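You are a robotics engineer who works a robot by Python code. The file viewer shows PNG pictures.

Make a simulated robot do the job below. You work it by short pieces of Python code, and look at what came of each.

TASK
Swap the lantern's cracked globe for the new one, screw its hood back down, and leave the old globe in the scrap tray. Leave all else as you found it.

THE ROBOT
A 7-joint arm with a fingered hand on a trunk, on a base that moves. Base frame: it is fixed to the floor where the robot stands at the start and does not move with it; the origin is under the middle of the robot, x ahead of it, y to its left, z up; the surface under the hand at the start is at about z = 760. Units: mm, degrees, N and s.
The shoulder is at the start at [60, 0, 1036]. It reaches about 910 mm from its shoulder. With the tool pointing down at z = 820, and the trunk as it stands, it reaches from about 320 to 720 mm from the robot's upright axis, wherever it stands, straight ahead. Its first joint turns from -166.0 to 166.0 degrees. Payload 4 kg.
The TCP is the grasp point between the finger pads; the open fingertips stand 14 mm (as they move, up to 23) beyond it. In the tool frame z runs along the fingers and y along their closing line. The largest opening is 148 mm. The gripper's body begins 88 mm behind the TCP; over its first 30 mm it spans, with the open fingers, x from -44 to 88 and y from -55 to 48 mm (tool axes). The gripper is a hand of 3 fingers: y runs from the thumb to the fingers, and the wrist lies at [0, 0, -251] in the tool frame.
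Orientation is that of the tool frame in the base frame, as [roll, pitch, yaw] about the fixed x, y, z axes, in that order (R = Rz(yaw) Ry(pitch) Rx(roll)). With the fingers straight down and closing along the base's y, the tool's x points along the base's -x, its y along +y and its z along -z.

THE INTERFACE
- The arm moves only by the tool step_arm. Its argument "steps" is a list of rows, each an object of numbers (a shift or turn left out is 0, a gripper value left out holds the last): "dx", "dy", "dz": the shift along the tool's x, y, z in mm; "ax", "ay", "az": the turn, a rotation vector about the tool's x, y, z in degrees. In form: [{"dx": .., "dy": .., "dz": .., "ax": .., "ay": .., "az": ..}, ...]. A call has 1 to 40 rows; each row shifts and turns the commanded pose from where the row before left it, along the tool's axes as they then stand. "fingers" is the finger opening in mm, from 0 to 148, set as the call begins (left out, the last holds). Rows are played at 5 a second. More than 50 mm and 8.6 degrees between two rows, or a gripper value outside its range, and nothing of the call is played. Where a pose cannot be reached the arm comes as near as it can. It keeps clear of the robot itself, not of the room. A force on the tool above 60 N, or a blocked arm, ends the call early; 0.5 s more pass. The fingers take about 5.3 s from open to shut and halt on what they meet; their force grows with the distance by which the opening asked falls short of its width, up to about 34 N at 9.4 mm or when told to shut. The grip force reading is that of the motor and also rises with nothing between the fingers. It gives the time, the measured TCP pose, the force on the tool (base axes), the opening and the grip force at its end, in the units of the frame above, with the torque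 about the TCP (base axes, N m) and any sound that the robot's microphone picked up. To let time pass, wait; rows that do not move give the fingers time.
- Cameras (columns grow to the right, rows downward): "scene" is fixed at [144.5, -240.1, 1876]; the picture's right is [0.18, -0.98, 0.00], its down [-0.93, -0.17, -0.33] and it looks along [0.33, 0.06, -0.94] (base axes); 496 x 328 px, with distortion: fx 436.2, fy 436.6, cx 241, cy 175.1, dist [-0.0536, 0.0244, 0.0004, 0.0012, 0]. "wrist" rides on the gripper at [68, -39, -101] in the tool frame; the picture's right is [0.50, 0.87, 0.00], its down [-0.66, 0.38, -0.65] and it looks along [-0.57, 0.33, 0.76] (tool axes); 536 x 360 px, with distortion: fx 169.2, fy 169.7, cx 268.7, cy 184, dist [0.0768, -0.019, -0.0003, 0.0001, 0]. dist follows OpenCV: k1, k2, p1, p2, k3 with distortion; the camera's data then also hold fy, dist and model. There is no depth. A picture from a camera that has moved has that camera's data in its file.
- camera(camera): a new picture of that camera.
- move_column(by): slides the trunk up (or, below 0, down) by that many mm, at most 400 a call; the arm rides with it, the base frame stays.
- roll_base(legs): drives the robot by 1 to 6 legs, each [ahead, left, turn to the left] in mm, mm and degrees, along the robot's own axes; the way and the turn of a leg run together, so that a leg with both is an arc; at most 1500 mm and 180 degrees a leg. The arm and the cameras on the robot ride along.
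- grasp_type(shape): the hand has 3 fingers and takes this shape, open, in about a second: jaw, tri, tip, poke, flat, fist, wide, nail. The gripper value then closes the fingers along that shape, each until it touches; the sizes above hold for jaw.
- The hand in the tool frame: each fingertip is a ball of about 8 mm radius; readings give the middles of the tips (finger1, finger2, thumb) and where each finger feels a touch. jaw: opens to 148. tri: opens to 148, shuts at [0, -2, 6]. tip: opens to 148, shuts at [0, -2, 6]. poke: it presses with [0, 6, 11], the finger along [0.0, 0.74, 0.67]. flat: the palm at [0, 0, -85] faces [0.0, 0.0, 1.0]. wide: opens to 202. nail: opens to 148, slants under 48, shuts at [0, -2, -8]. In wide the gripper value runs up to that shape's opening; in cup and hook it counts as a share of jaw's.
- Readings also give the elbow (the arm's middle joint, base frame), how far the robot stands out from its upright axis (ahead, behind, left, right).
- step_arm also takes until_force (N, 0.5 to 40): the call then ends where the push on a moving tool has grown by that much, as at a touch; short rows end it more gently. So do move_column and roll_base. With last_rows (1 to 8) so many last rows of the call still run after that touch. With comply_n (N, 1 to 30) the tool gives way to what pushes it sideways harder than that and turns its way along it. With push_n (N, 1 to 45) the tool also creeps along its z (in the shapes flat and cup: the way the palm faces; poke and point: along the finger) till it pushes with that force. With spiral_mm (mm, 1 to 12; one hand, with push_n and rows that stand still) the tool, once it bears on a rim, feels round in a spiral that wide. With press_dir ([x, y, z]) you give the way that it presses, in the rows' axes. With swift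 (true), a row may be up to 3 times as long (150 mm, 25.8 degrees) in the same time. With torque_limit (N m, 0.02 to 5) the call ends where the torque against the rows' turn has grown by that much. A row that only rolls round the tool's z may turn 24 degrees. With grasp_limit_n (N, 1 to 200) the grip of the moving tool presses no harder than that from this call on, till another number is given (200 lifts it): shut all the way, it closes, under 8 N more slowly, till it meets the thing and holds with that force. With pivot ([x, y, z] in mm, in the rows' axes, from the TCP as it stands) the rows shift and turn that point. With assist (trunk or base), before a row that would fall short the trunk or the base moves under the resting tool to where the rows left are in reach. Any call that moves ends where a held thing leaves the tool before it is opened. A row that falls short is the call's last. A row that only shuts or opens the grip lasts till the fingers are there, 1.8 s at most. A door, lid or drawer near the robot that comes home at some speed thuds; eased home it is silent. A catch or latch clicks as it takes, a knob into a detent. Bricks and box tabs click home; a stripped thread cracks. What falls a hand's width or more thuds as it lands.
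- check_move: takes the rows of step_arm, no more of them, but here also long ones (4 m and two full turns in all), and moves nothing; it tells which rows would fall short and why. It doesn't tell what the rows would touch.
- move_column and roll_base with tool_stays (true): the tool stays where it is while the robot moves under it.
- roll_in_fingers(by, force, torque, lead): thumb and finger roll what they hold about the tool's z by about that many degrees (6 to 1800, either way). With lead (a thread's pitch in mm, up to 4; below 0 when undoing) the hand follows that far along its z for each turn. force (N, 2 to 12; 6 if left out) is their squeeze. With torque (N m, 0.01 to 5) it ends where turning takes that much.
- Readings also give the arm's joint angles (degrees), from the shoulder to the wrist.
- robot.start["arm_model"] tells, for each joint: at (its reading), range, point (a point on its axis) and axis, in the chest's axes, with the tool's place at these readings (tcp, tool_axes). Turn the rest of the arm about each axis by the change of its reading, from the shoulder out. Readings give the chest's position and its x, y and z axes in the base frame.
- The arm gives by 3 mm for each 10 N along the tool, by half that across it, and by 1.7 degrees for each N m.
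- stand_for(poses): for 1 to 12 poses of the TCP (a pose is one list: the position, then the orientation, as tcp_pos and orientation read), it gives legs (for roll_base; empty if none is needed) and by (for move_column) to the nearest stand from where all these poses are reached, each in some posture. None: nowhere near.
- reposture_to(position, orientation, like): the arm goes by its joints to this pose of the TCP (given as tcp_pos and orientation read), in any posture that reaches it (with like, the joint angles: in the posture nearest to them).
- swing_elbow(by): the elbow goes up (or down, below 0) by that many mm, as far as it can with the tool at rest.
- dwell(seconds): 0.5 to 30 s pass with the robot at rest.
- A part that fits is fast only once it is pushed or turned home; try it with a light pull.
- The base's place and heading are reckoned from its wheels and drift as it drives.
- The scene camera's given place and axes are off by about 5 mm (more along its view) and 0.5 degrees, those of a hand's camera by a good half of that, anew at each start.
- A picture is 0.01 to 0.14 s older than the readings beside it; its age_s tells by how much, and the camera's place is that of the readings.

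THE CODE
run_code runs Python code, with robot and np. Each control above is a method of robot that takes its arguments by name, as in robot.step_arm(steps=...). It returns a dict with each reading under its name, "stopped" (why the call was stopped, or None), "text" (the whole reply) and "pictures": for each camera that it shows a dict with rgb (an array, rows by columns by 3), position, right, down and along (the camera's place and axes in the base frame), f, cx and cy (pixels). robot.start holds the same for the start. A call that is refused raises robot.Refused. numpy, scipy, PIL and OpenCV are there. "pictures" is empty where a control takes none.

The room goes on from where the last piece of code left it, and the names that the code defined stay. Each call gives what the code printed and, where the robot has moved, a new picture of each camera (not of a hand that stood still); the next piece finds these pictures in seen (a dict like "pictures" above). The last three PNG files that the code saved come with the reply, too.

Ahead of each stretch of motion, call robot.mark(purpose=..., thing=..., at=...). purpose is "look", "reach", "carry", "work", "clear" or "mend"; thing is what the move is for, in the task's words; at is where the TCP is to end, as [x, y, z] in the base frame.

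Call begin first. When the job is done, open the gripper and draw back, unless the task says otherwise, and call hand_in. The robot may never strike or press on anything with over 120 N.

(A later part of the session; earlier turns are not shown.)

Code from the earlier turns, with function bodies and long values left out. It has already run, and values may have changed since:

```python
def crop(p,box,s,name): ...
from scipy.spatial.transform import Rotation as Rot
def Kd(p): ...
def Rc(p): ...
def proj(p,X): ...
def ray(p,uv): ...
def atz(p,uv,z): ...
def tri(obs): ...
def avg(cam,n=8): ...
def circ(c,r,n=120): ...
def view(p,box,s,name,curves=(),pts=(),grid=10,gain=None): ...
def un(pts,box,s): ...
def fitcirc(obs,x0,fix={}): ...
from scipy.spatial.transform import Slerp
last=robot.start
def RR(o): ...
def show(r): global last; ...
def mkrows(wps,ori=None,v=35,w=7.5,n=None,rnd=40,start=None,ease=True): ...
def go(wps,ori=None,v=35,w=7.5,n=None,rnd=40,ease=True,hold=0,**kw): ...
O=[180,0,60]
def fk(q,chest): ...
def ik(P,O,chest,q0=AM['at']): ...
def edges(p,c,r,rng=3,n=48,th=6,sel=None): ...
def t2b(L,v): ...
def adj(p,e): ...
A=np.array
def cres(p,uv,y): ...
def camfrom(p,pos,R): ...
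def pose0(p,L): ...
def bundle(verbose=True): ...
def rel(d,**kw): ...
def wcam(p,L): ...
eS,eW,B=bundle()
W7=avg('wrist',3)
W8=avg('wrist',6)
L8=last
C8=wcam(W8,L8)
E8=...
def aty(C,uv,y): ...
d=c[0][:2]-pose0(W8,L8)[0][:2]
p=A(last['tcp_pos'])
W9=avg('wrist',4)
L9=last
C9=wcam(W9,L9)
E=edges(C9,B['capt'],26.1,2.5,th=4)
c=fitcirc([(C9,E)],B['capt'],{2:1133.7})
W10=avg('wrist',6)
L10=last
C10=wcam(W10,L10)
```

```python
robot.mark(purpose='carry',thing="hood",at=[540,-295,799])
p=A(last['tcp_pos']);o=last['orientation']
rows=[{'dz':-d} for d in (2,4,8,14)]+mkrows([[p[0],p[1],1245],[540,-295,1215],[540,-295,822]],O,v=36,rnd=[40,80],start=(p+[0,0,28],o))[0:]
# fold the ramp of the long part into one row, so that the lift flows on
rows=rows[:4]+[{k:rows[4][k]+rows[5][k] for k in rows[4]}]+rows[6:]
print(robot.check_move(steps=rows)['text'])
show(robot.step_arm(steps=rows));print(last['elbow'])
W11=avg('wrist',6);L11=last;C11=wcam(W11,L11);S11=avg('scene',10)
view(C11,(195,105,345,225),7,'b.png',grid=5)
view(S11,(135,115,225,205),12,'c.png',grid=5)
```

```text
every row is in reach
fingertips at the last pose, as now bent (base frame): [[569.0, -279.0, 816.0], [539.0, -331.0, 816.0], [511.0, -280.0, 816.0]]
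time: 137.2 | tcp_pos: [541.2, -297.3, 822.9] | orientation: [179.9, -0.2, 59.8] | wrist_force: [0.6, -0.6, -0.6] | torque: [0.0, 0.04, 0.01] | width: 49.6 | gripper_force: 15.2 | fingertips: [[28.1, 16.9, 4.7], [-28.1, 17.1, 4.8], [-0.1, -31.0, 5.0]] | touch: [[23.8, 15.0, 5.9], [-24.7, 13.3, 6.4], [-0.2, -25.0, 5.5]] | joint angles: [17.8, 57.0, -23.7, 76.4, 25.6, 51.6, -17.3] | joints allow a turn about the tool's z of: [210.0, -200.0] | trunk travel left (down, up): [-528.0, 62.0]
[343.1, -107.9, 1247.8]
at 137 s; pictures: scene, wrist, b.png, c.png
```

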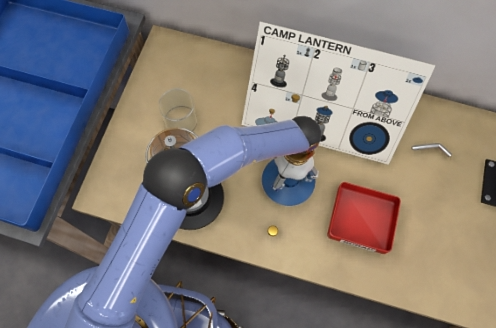

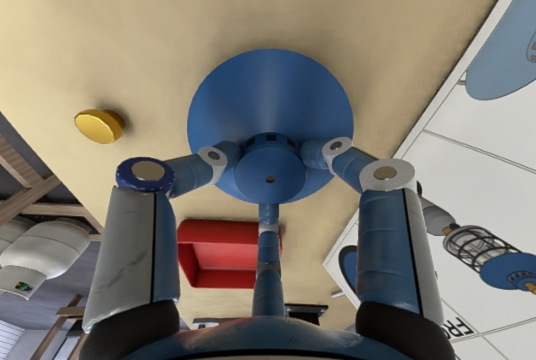

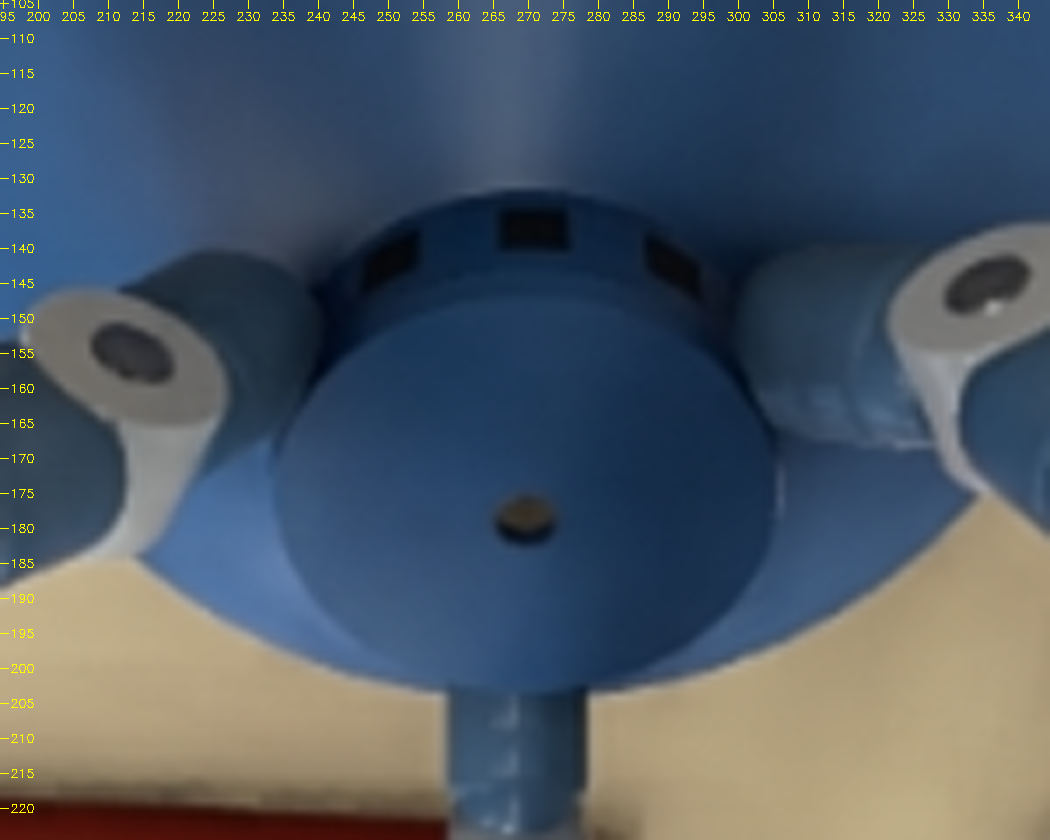

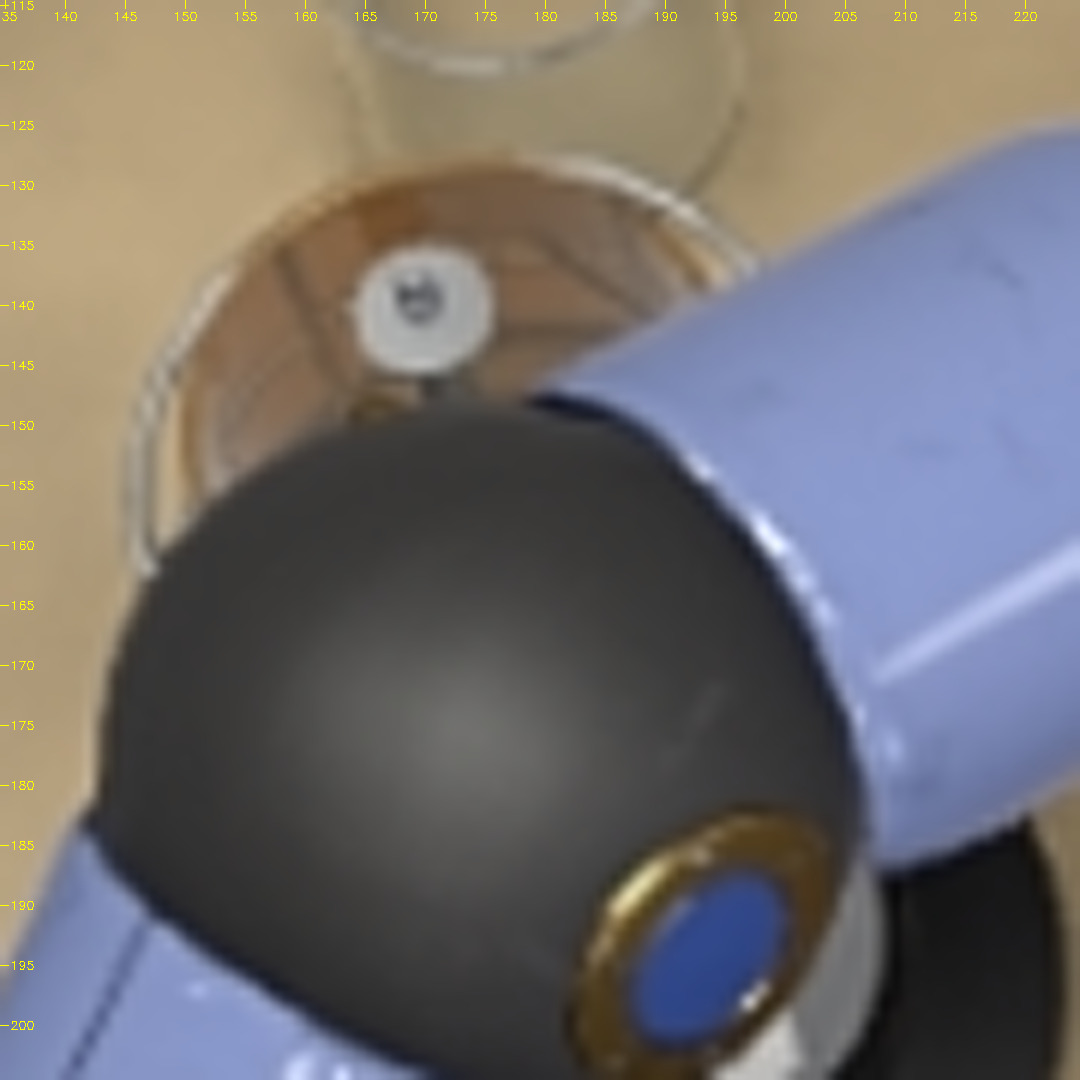

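```python
rows=[{'dz':d} for d in [4,5,5,4,3,2]+[1.2]*8]
show(robot.step_arm(steps=rows,until_force=2.5))
W12=avg('wrist',4);L12=last
view(W12,(400,180,536,320),8,'b.png')
```

```text
time: 139.6 | tcp_pos: [541.3, -296.7, 799.7] | orientation: [179.9, -0.2, 59.8] | wrist_force: [0.0, -0.5, -0.6] | torque: [0.0, 0.01, 0.01] | width: 49.7 | gripper_force: 15.2 | fingertips: [[28.1, 16.9, 4.7], [-28.1, 17.1, 4.8], [0.2, -30.7, 6.1]] | touch: [[24.4, 14.5, 5.2], [-24.3, 15.1, 6.0], [0.1, -24.7, 5.5]] | joint angles: [18.3, 59.5, -22.7, 75.9, 26.1, 49.5, -17.5] | joints allow a turn about the tool's z of: [210.0, -200.0] | trunk travel left (down, up): [-528.0, 62.0] | stopped in row 9: the force on the tool changed by as much as was asked; the commanded pose now lies on the row's line, as far along as the tool got
at 140 s; pictures: scene, wrist, b.png
```

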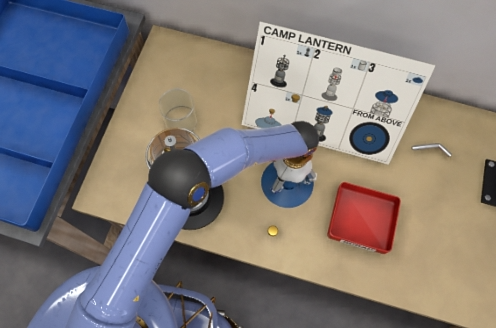

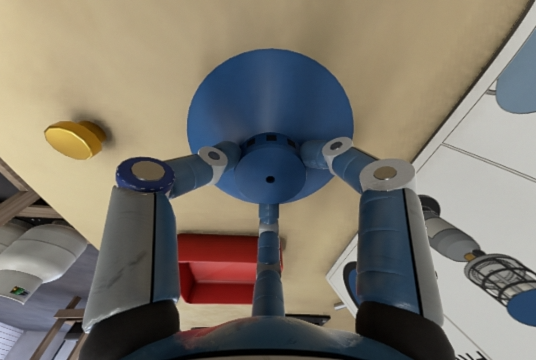

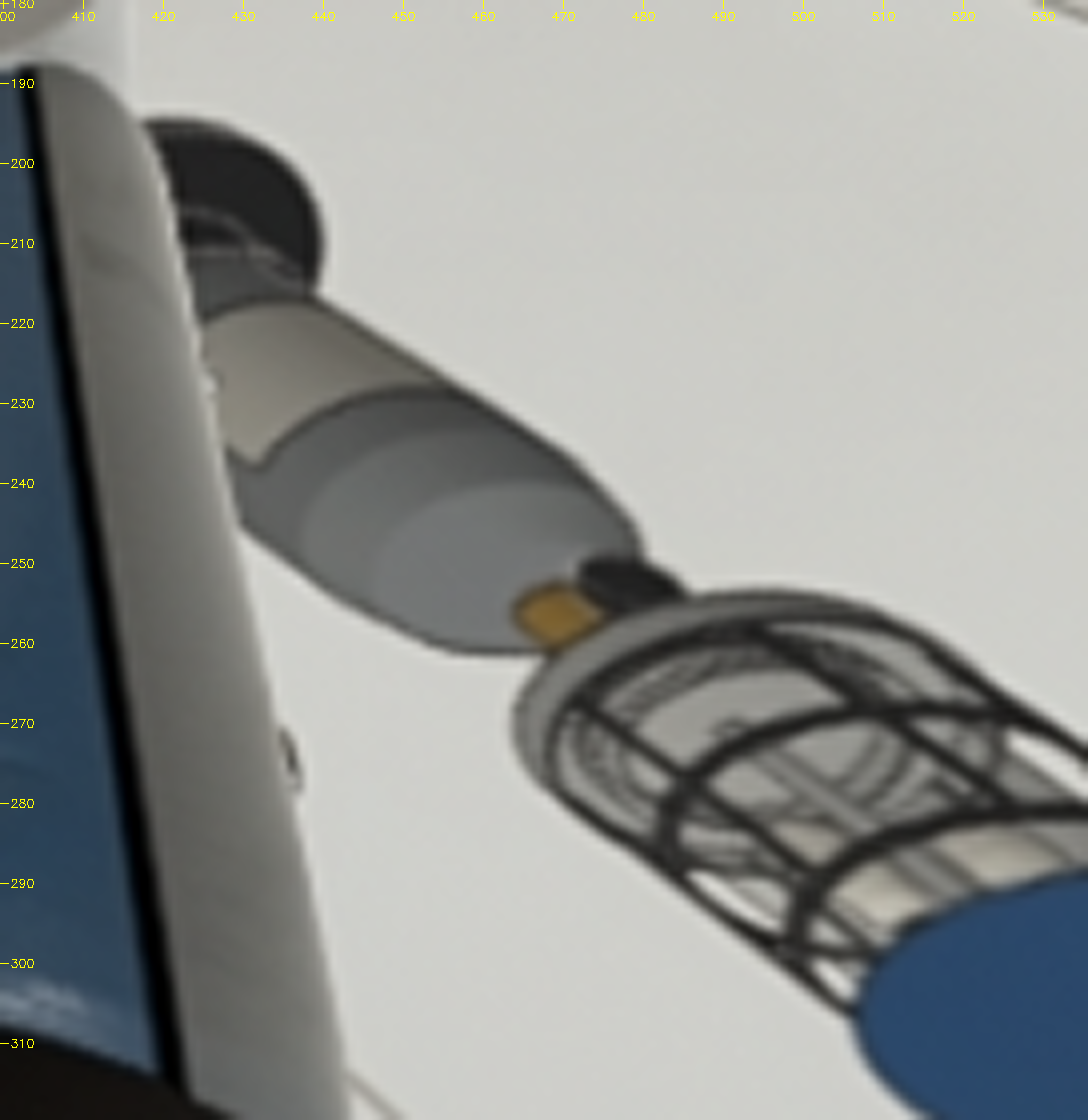

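```python
HOOD=A(last['tcp_pos'])
S12=avg('scene',10);CS=adj(S12,eS)
AX=A([451.0,-52.8])
print('ring',fitcirc([(CS,A([(146.3,155),(148,146),(153,137.5),(182,128.6),(190,131.3),(197,137),(147,161)]))],[451,-52.8,1080,56],{0:451,1:-52.8}))
print('globe',fitcirc([(CS,A([(150,153),(151.5,143),(157,134.5),(165,129.8),(175,128.2),(190,134),(194,138)]))],[451,-52.8,1090,46],{0:451,1:-52.8}))
view(S12,(135,115,215,185),13,'c.png',grid=5)
```

```text
ring (array([ 451. ,  -52.8, 1067.4,   56.8]), np.float64(0.22))
globe (array([ 451. ,  -52.8, 1087.6,   46.2]), np.float64(0.21))
at 140 s; pictures: c.png
```

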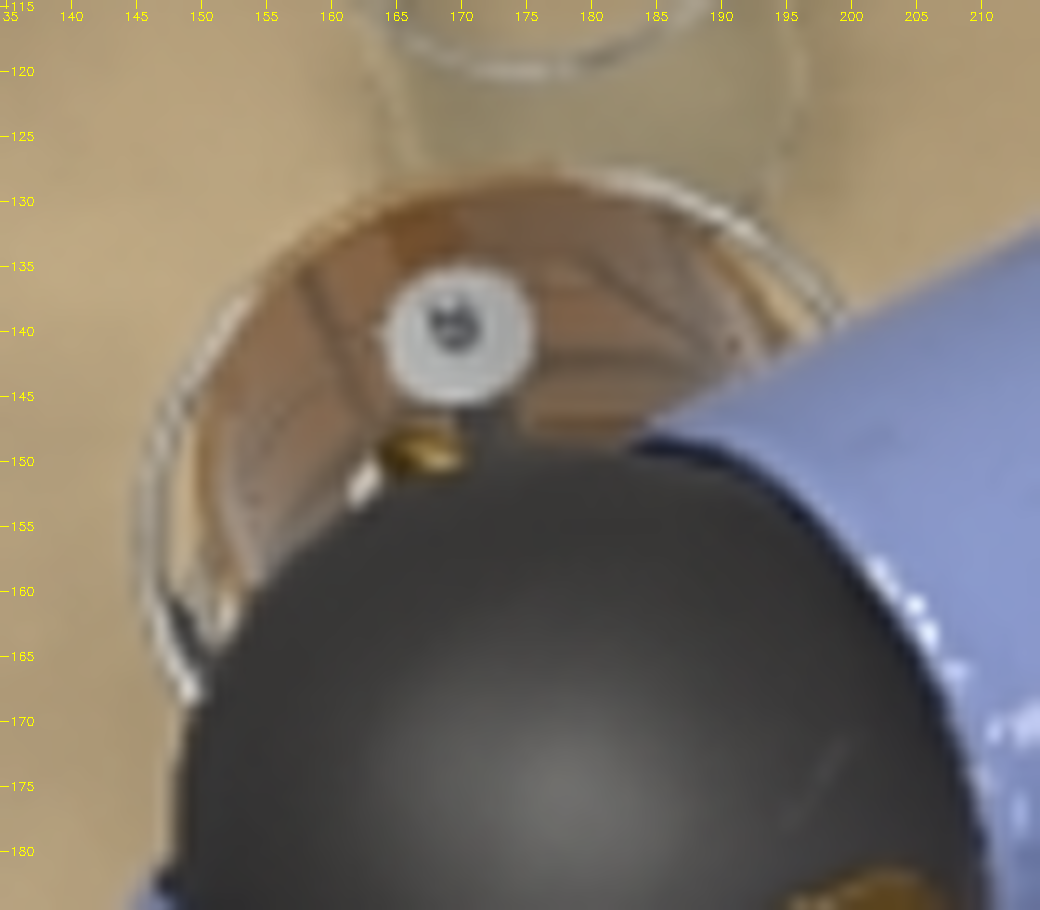

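```python
robot.mark(purpose='clear',thing="hood",at=[541,-297,830])
show(robot.step_arm(steps=[{'dz':0}],fingers=62))
robot.mark(purpose='reach',thing="cracked globe",at=[451,-52.8,1087])
p=A(last['tcp_pos'])
go([[p[0],p[1],1205],[451,-52.8,1205],[451,-52.8,1160]],O,v=40,rnd=[80,35],fingers=110)
W13=avg('wrist',8);L13=last;C13=wcam(W13,L13);S13=avg('scene',10)
view(C13,(195,30,345,180),8,'b.png',grid=5)
view(S13,(135,115,225,205),12,'c.png',grid=5)
```

```text
time: 140.8 | tcp_pos: [538.8, -297.6, 797.5] | orientation: [179.9, -0.2, 59.8] | wrist_force: [0.0, -1.1, -0.2] | mean force: [0.14, 0.15, -0.16] | torque: [-0.01, -0.01, 0.03] | width: 62.9 | gripper_force: 0.1 | fingertips: [[32.9, 20.5, 7.0], [-33.8, 18.4, 5.8], [0.7, -38.6, 5.5]] | joint angles: [18.3, 59.5, -22.7, 76.1, 26.1, 49.3, -17.6] | joints allow a turn about the tool's z of: [210.0, -200.0] | trunk travel left (down, up): [-528.0, 62.0]
time: 145.1 | tcp_pos: [451.5, -49.5, 1161.1] | orientation: [179.9, 0.2, 59.8] | wrist_force: [0.0, 0.1, -0.4] | torque: [0.02, 0.02, 0.0] | width: 105.6 | gripper_force: 0.0 | fingertips: [[53.8, 31.4, 6.5], [-54.2, 30.7, 6.3], [-0.2, -63.0, 5.6]] | joint angles: [-15.4, 6.3, -24.8, 92.9, 2.4, 81.5, 20.7] | joints allow a turn about the tool's z of: [150.0, -190.0] | trunk travel left (down, up): [-528.0, 62.0]
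at 145 s; pictures: scene, wrist, b.png, c.png
```

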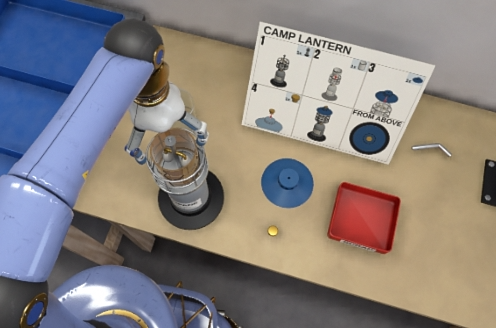

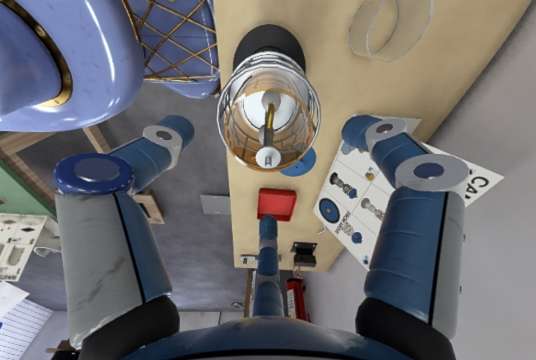

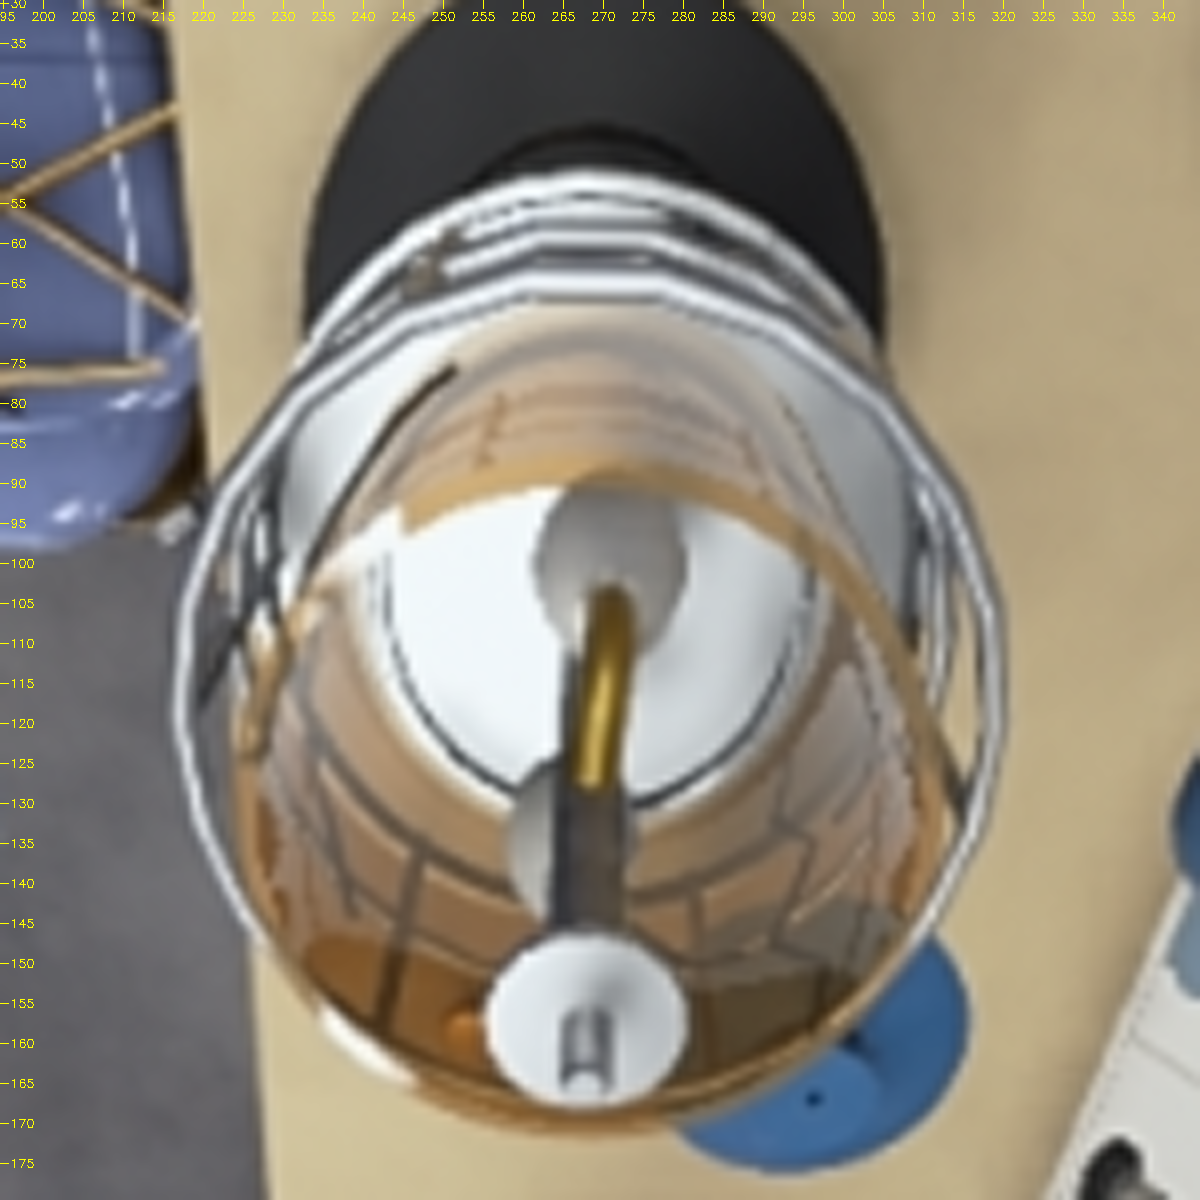

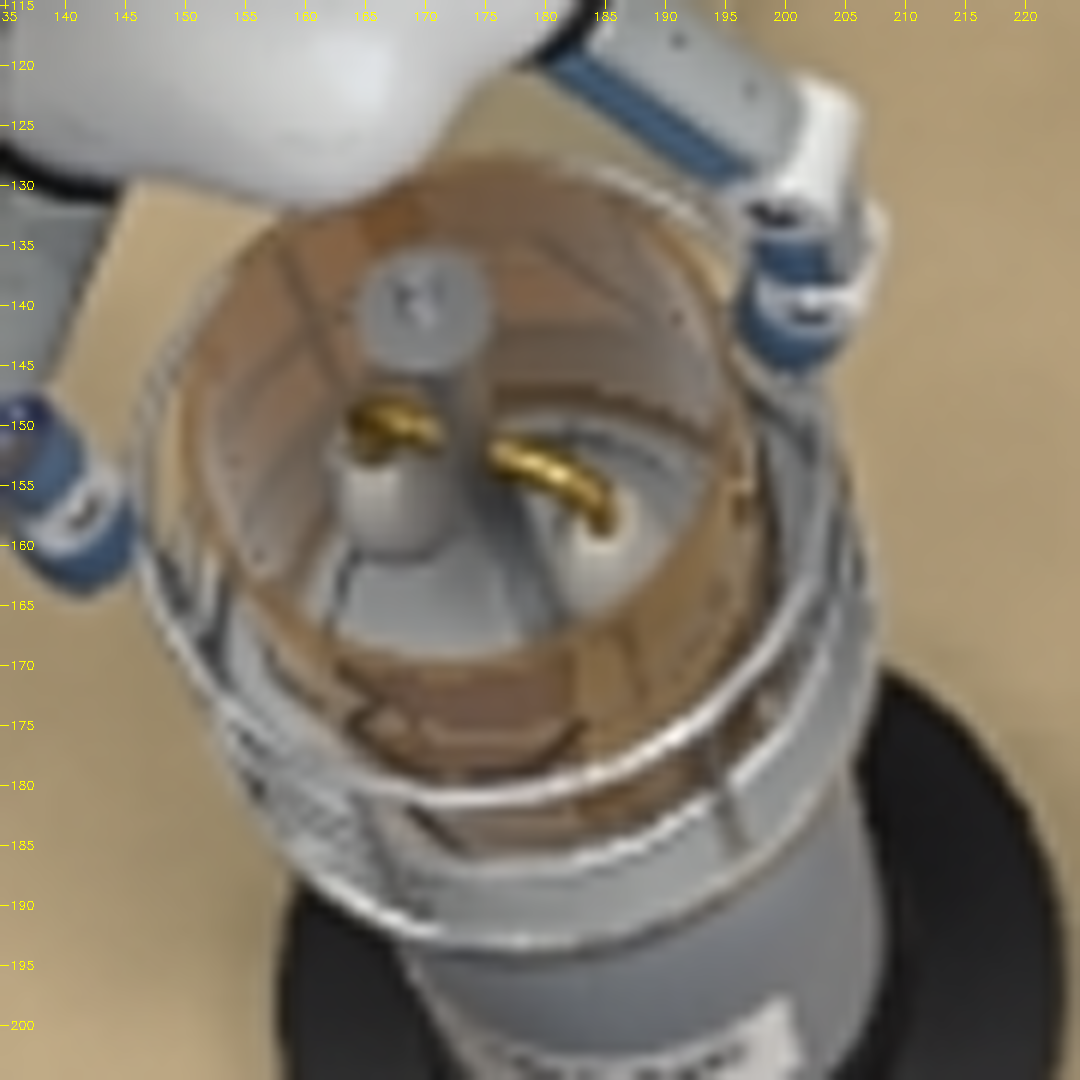

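```python
CS=adj(S13,eS)
og_w=A([(268,88.2),(255,90.3),(246,94),(234,104),(228,114),(225,128),(226.5,141),(231,151),(240,160.5),(253,167.5),(268,170),(283,167),(296,159.5),(306,147.5),(311.3,132),(309.5,117),(303,105),(294,96.5),(281,90)])
og_s=A([(150.4,153),(151.7,143),(157,134.5),(175,128.2),(190,134),(194,139),(195.3,146),(193.7,155.5),(188,164),(180,168.8),(172,170),(163,168.3),(155,162.5)])
rg_w=A([(260.5,65),(277.5,65),(292,70.3),(305,80),(314,92.7),(319,106),(319.3,121),(316,134),(310.5,145),(246,69.3),(232.5,78.5),(223,91),(218,105),(217,119),(220,133),(226,144.5)])
rg_s=A([(146.3,155),(148,146),(153,137.5),(182,128.6),(190,131.3),(147,161),(151,170),(165,180),(173,181.2),(184,179),(193,174),(199,167),(202,161)])
print('globe',fitcirc([(CS,og_s),(C13,og_w)],[451,-52.8,1090,46]),fitcirc([(C13,og_w)],[451,-52.8,1090,46],{1:-52.8}),fitcirc([(CS,og_s)],[451,-52.8,1090,46],{0:451,1:-52.8}))
print('ring',fitcirc([(CS,rg_s),(C13,rg_w)],[451,-52.8,1070,56]),fitcirc([(C13,rg_w)],[451,-52.8,1070,56],{1:-52.8}),fitcirc([(CS,rg_s)],[451,-52.8,1090,46],{0:451,1:-52.8}))
print('stud',atz(C13,(268,165.5),1143),'washer',fitcirc([(C13,A([(255,157.5),(268,146.3),(280.5,157.5),(268,168),(259,149.6),(277,165)]))],[451,-52.8,1132,11],{2:1132}),pose0(W13,L13)[0])
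view(C13,(195,30,345,180),8,'b.png',grid=5,curves=[circ([451,-52.8,z],r,60) for z,r in((1088,47),(988,47),(1067,57))])
```

```text
globe (array([ 452.1,  -52.6, 1089.6,   44.5]), np.float64(0.38)) (array([ 452.1,  -52.8, 1089.2,   44.6]), np.float64(0.44)) (array([ 451. ,  -52.8, 1091.7,   44.5]), np.float64(0.23))
ring (array([ 452.2,  -52.8, 1064.3,   58.1]), np.float64(0.34)) (array([ 452.3,  -52.8, 1064.9,   58.1]), np.float64(0.22)) (array([ 451. ,  -52.8, 1065. ,   57.6]), np.float64(0.21))
stud [[ 452.39087095  -52.54124939 1143.        ]] washer (array([ 452.2,  -52.1, 1132. ,   11.1]), np.float64(0.13)) [ 452.41796545  -49.7660757  1160.95336222]
at 145 s; pictures: b.png
```

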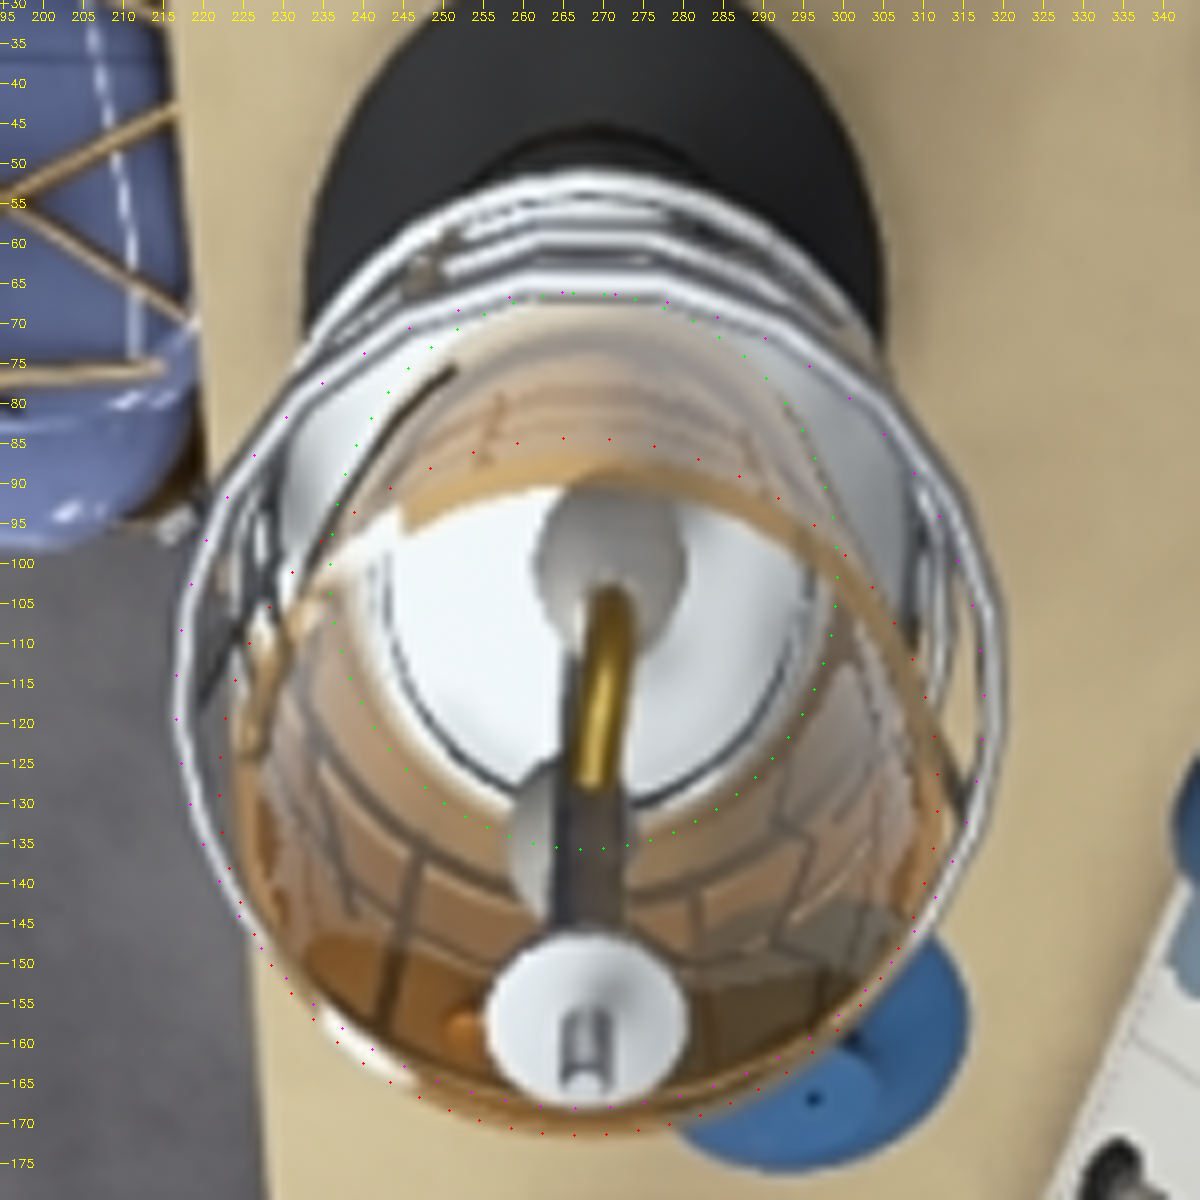

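```python
p=A(last['tcp_pos'])+[-.2,-2.6,0]
go([[p[0],p[1],1135],[p[0],p[1],1086]],O,v=20,rnd=15)
W14=avg('wrist',6);L14=last;C14=wcam(W14,L14);S14=avg('scene',8)
view(C14,(170,40,370,260),5.5,'b.png',grid=10,curves=[circ([451,-52.8,z],r,60) for z,r in((1090,44.5),(1064.6,58),(1143,2.5),(1132,11))])
view(adj(S14,eS),(135,115,225,205),10,'c.png',grid=5)
print(pose0(W14,L14)[0])
```

```text
time: 146.9 | tcp_pos: [452.5, -53.5, 1086.0] | orientation: [-179.9, 0.3, 60.2] | wrist_force: [0.5, 0.1, -0.2] | torque: [0.0, 0.0, 0.0] | width: 105.6 | gripper_force: 0.1 | fingertips: [[53.8, 31.4, 6.5], [-54.2, 30.7, 6.3], [-0.2, -63.0, 5.6]] | joint angles: [-14.4, 8.6, -24.4, 103.4, 3.5, 69.0, 18.7] | joints allow a turn about the tool's z of: [160.0, -190.0] | trunk travel left (down, up): [-528.0, 62.0]
[ 452.54670109  -52.70494831 1085.94449669]
at 147 s; pictures: scene, wrist, b.png, c.png
```

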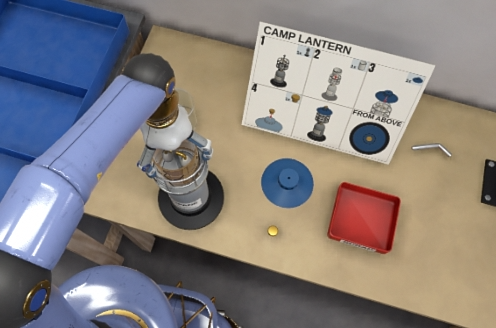

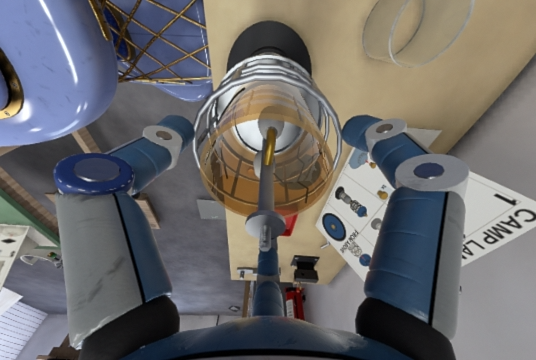

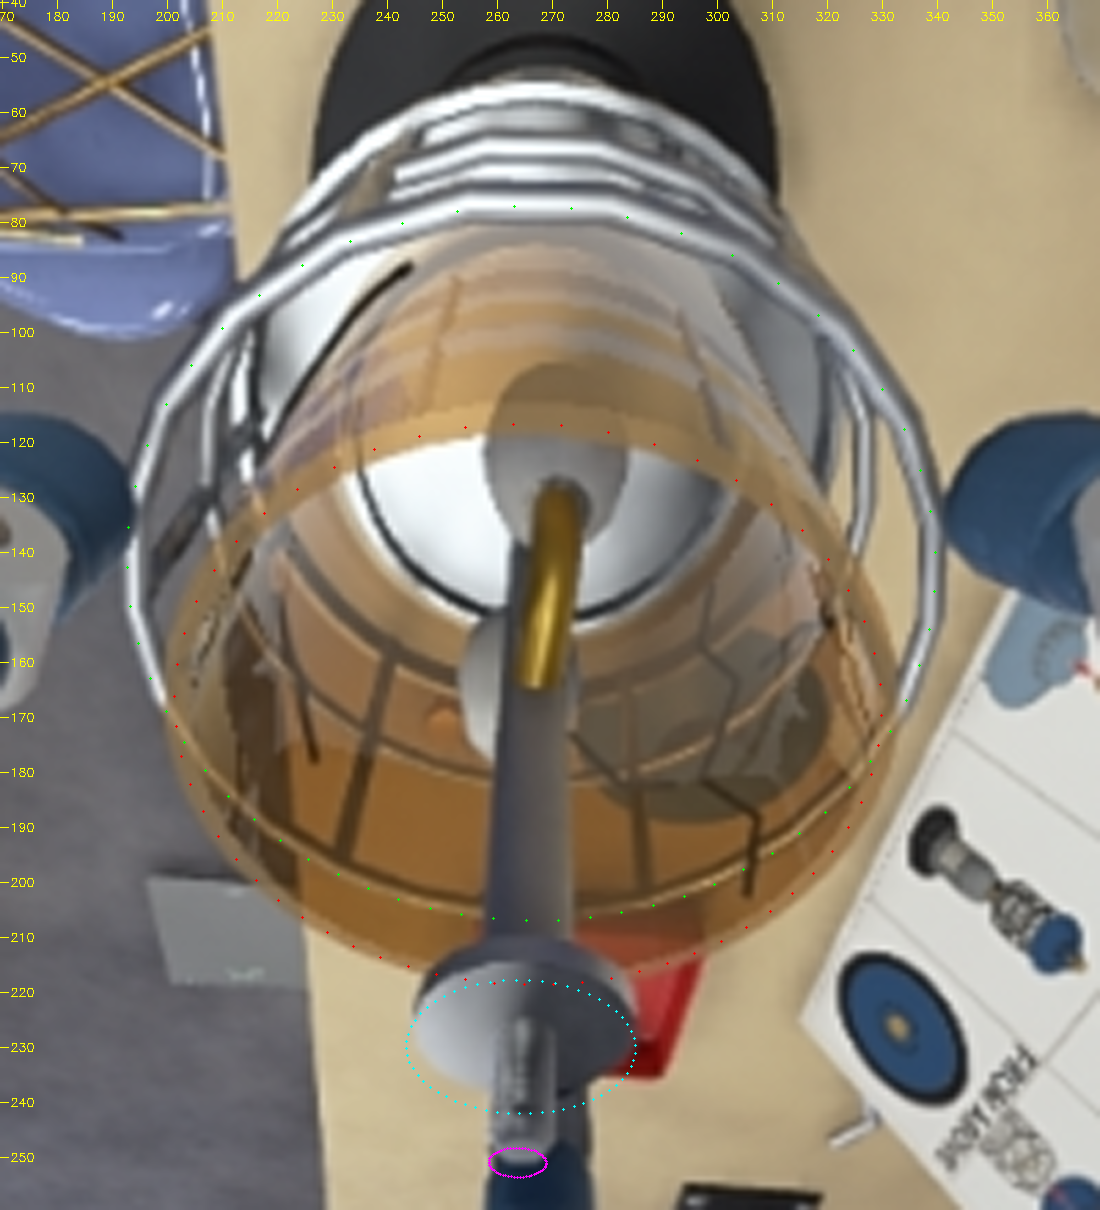

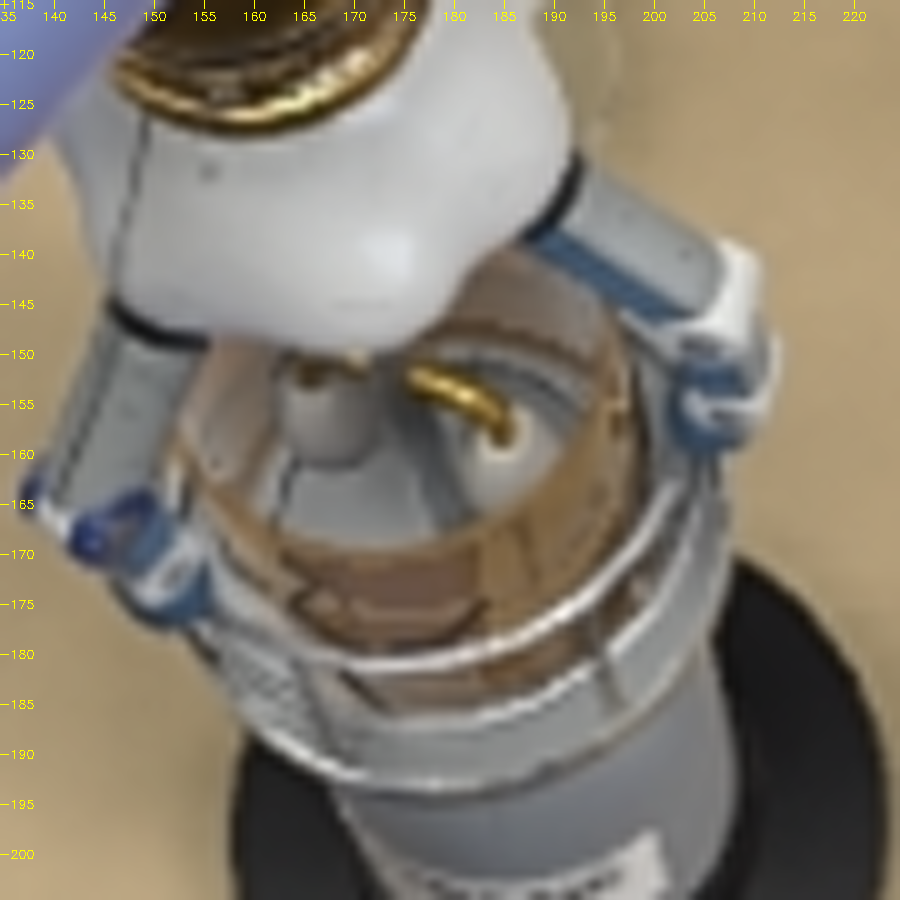

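```python
rel([-.8,0,0],n=1,hold=4,fingers=0,grasp_limit_n=10)
W15=avg('wrist',6);L15=last;C15=wcam(W15,L15)
view(C15,(170,40,370,260),5.5,'b.png',grid=10,curves=[circ([451,-52.8,z],r,60) for z,r in((1090,44.5),(1064.6,58),(1143,2.5),(1132,11))])
# tray outline
for z in(800,):
    print(atz(CS,[(341,181),(401,196.5),(390,252),(329,235)],z).round(0))
print(atz(CS,[(340,186.7),(394,201.5),(385,253),(327.5,237)],762).round(0))
```

```text
time: 149.1 | tcp_pos: [450.9, -53.1, 1086.4] | orientation: [-179.9, 0.3, 60.2] | wrist_force: [0.1, 1.4, -0.4] | mean force: [0.12, -0.19, 0.27] | torque: [0.0, 0.01, 0.0] | width: 86.8 | gripper_force: 9.9 | fingertips: [[45.2, 24.9, 6.1], [-43.3, 23.6, 5.9], [-0.4, -53.2, 5.5]] | touch: [[40.5, 21.3, 5.9], [-37.3, 21.9, 6.2], [-0.3, -47.1, 6.0]] | joint angles: [-14.5, 8.4, -24.4, 103.6, 3.5, 68.9, 18.8] | joints allow a turn about the tool's z of: [160.0, -190.0] | trunk travel left (down, up): [-528.0, 62.0]
[[ 555. -435.  800.]
 [ 542. -594.  800.]
 [ 393. -576.  800.]
 [ 408. -421.  800.]]
[[ 553. -441.  762.]
 [ 538. -588.  762.]
 [ 396. -575.  762.]
 [ 411. -424.  762.]]
at 149 s; pictures: scene, wrist, b.png
```

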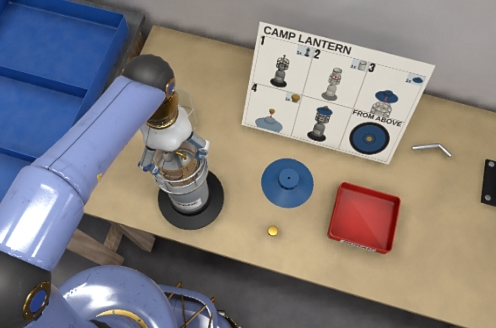

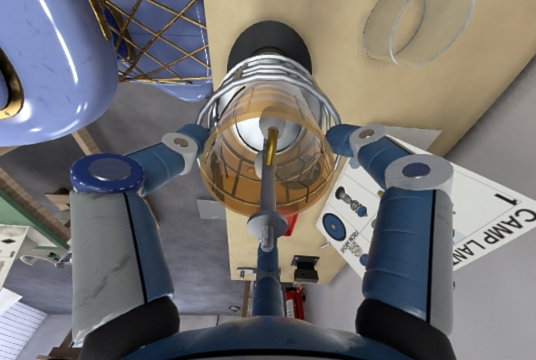

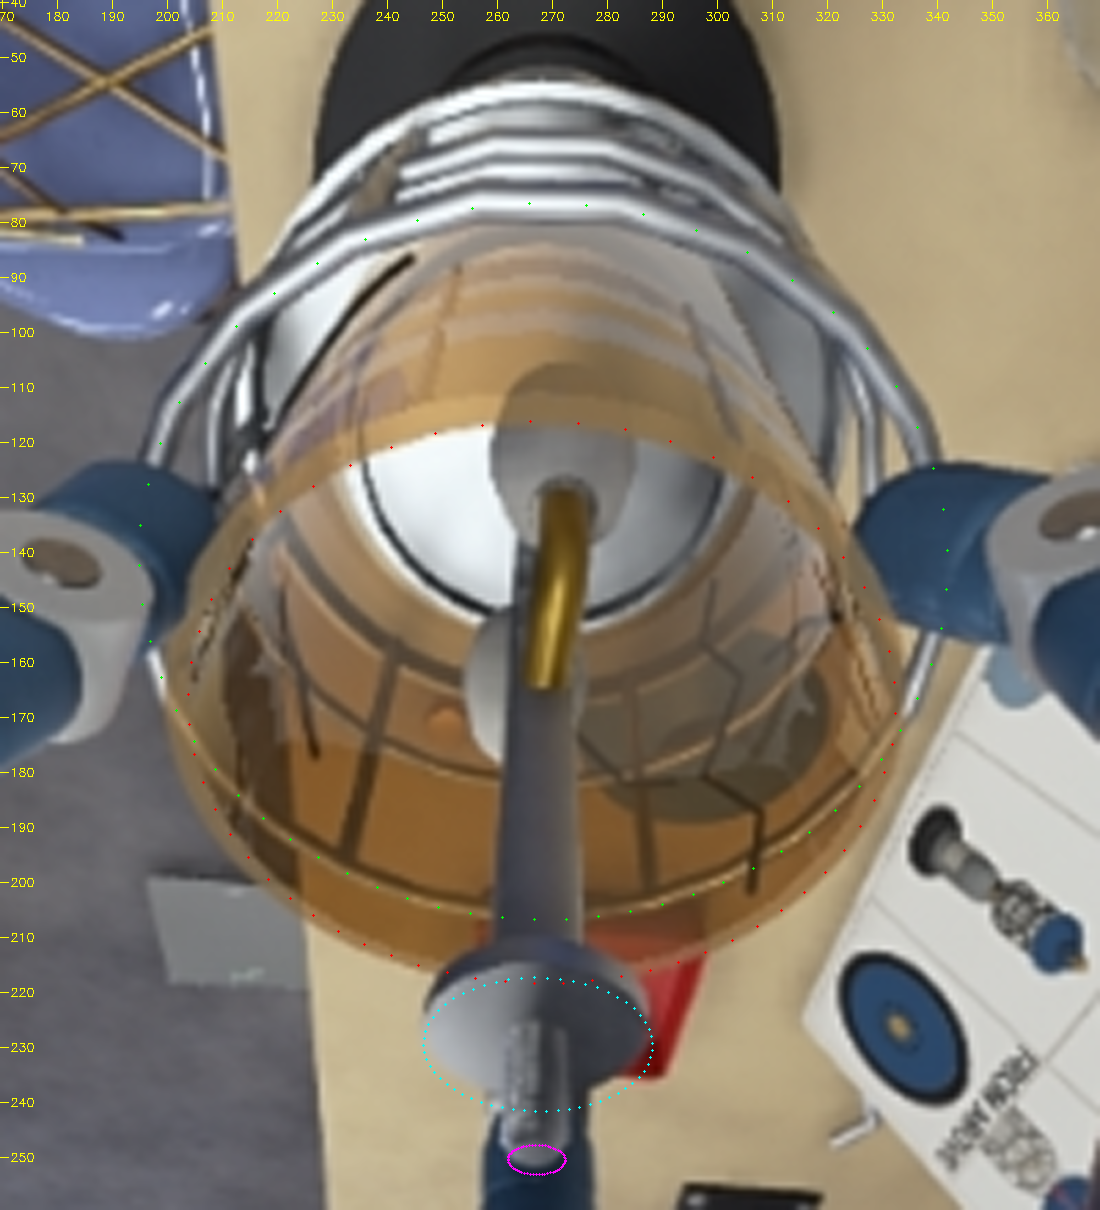

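```python
def vrows(P,R1o,vs,start=None):
    # rows along a dense path P with speed limit vs(point) per row, eased at both ends
    p0=A(last['tcp_pos'],float);R0=RR(last['orientation']);R1=RR(R1o)
    s=np.r_[0,np.cumsum(np.linalg.norm(np.diff(P,axis=0),axis=1)+1e-9)];S=s[-1]
    g=np.linspace(0,S,2000);Q=np.c_[[np.interp(g,s,P[:,j]) for j in range(3)]].T
    v=A([vs(q) for q in Q],float);v[0]=v[-1]=1.;a=9.;ds=g[1]
    for i in range(1,len(v)): v[i]=min(v[i],np.sqrt(v[i-1]**2+2*a*ds))
    for i in range(len(v)-2,-1,-1): v[i]=min(v[i],np.sqrt(v[i+1]**2+2*a*ds))
    t=np.r_[0,np.cumsum(2*ds/(v[1:]+v[:-1]))];n=int(np.ceil(t[-1]))
    u=np.interp(np.arange(1,n+1)/n*t[-1],t,g);sl=Slerp([0,1],Rot.concatenate([R0,R1]))
    rows=[];pp=p0;Rp=R0
    for x in u:
        q=A([np.interp(x,s,P[:,j]) for j in range(3)]);Rq=sl(min(1,x/S))
        d=Rp.inv().apply(q-pp);an=(Rp.inv()*Rq).as_rotvec(degrees=True)
        rows.append(dict(zip(['dx','dy','dz','ax','ay','az'],[round(float(x),3) for x in (*d,*an)])));pp=q;Rp=Rq
    return rows
def path(wps,rnd):
    P=[A(last['tcp_pos'],float)]+[A(q,float) for q in wps];D=[P[0]]
    for i in range(1,len(P)-1):
        a,b,c=P[i-1],P[i],P[i+1];la=np.linalg.norm(b-a);lc=np.linalg.norm(c-b);r=rnd[i-1];r=r if hasattr(r,'__len__') else (r,r)
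        s=b+(a-b)/la*r[0];e=b+(c-b)/lc*r[1]
        for t in np.linspace(0,1,20): D.append((1-t)**2*s+2*t*(1-t)*b+t*t*e)
    return A(D+[P[-1]])
p=A(last['tcp_pos'])
P=path([[p[0],p[1],1285],[473,-505,1225],[473,-505,885]],[(35,60),(220,220)])
rows=vrows(P,O,lambda q: (6 if q[2]<1098 else 20) if (q[1]>-70 and q[2]<1200) else 42)
print(len(rows),robot.check_move(steps=rows)['text'])
```

```text
30 would fall short: row 18, 19, 21 (row 18: joint 6 at its end (1 is at the shoulder); short by 32.0 mm and 0.0 degrees; another posture of the arm reaches the last pose; with assist the robot looks for a place from which the rows are in reach)
fingertips at the last pose, as now bent (base frame): [[518.0, -477.0, 876.0], [473.0, -553.0, 876.0], [428.0, -477.0, 876.0]]
at 149 s; pictures: scene, wrist
```

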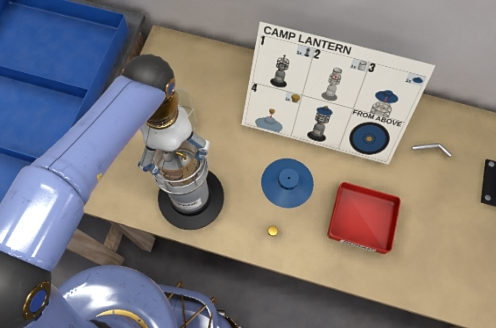

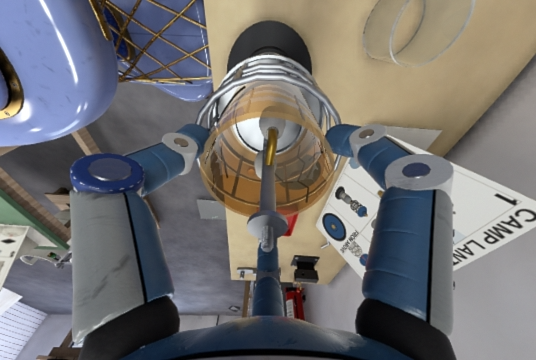

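```python
P=path([[p[0],p[1],1285],[445,-230,1275],[473,-505,1010],[473,-505,885]],[(35,60),(80,100),(120,80)])
rows=vrows(P,O,lambda q: (6 if q[2]<1098 else 20) if (q[1]>-70 and q[2]<1200) else 40)
ck=robot.check_move(steps=rows)['text'];print(len(rows),ck)
if ck.startswith('every'):
    robot.mark(purpose='carry',thing="cracked globe",at=[473,-505,860])
    show(robot.step_arm(steps=rows));print(last['elbow'])
    W16=avg('wrist',6);L16=last;C16=wcam(W16,L16);S16=avg('scene',12)
    view(C16,(150,20,390,260),4.5,'b.png',grid=10)
    view(adj(S16,eS),(135,115,225,205),12,'c.png',grid=5)
    view(adj(S16,eS),(310,150,430,270),8,'a.png',grid=10)
```

```text
29 every row is in reach
fingertips at the last pose, as now bent (base frame): [[518.0, -478.0, 877.0], [473.0, -553.0, 877.0], [428.0, -477.0, 877.0]]
time: 155.5 | tcp_pos: [474.2, -504.6, 882.1] | orientation: [-179.7, -0.3, 60.2] | wrist_force: [-0.2, 0.0, -2.3] | torque: [-0.02, -0.03, 0.02] | width: 86.8 | gripper_force: 9.8 | fingertips: [[45.2, 24.9, 6.1], [-43.3, 23.6, 5.9], [-0.4, -53.2, 5.5]] | touch: [[41.1, 21.8, 6.3], [-38.3, 22.1, 6.5], [-0.3, -46.7, 5.8]] | joint angles: [43.9, 72.2, -25.8, 32.0, 25.0, 79.0, -27.7] | joints allow a turn about the tool's z of: [200.0, -150.0] | trunk travel left (down, up): [-528.0, 62.0]
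[285.6, -242.9, 1163.7]
at 155 s; pictures: scene, wrist, b.png, c.png, a.png
```

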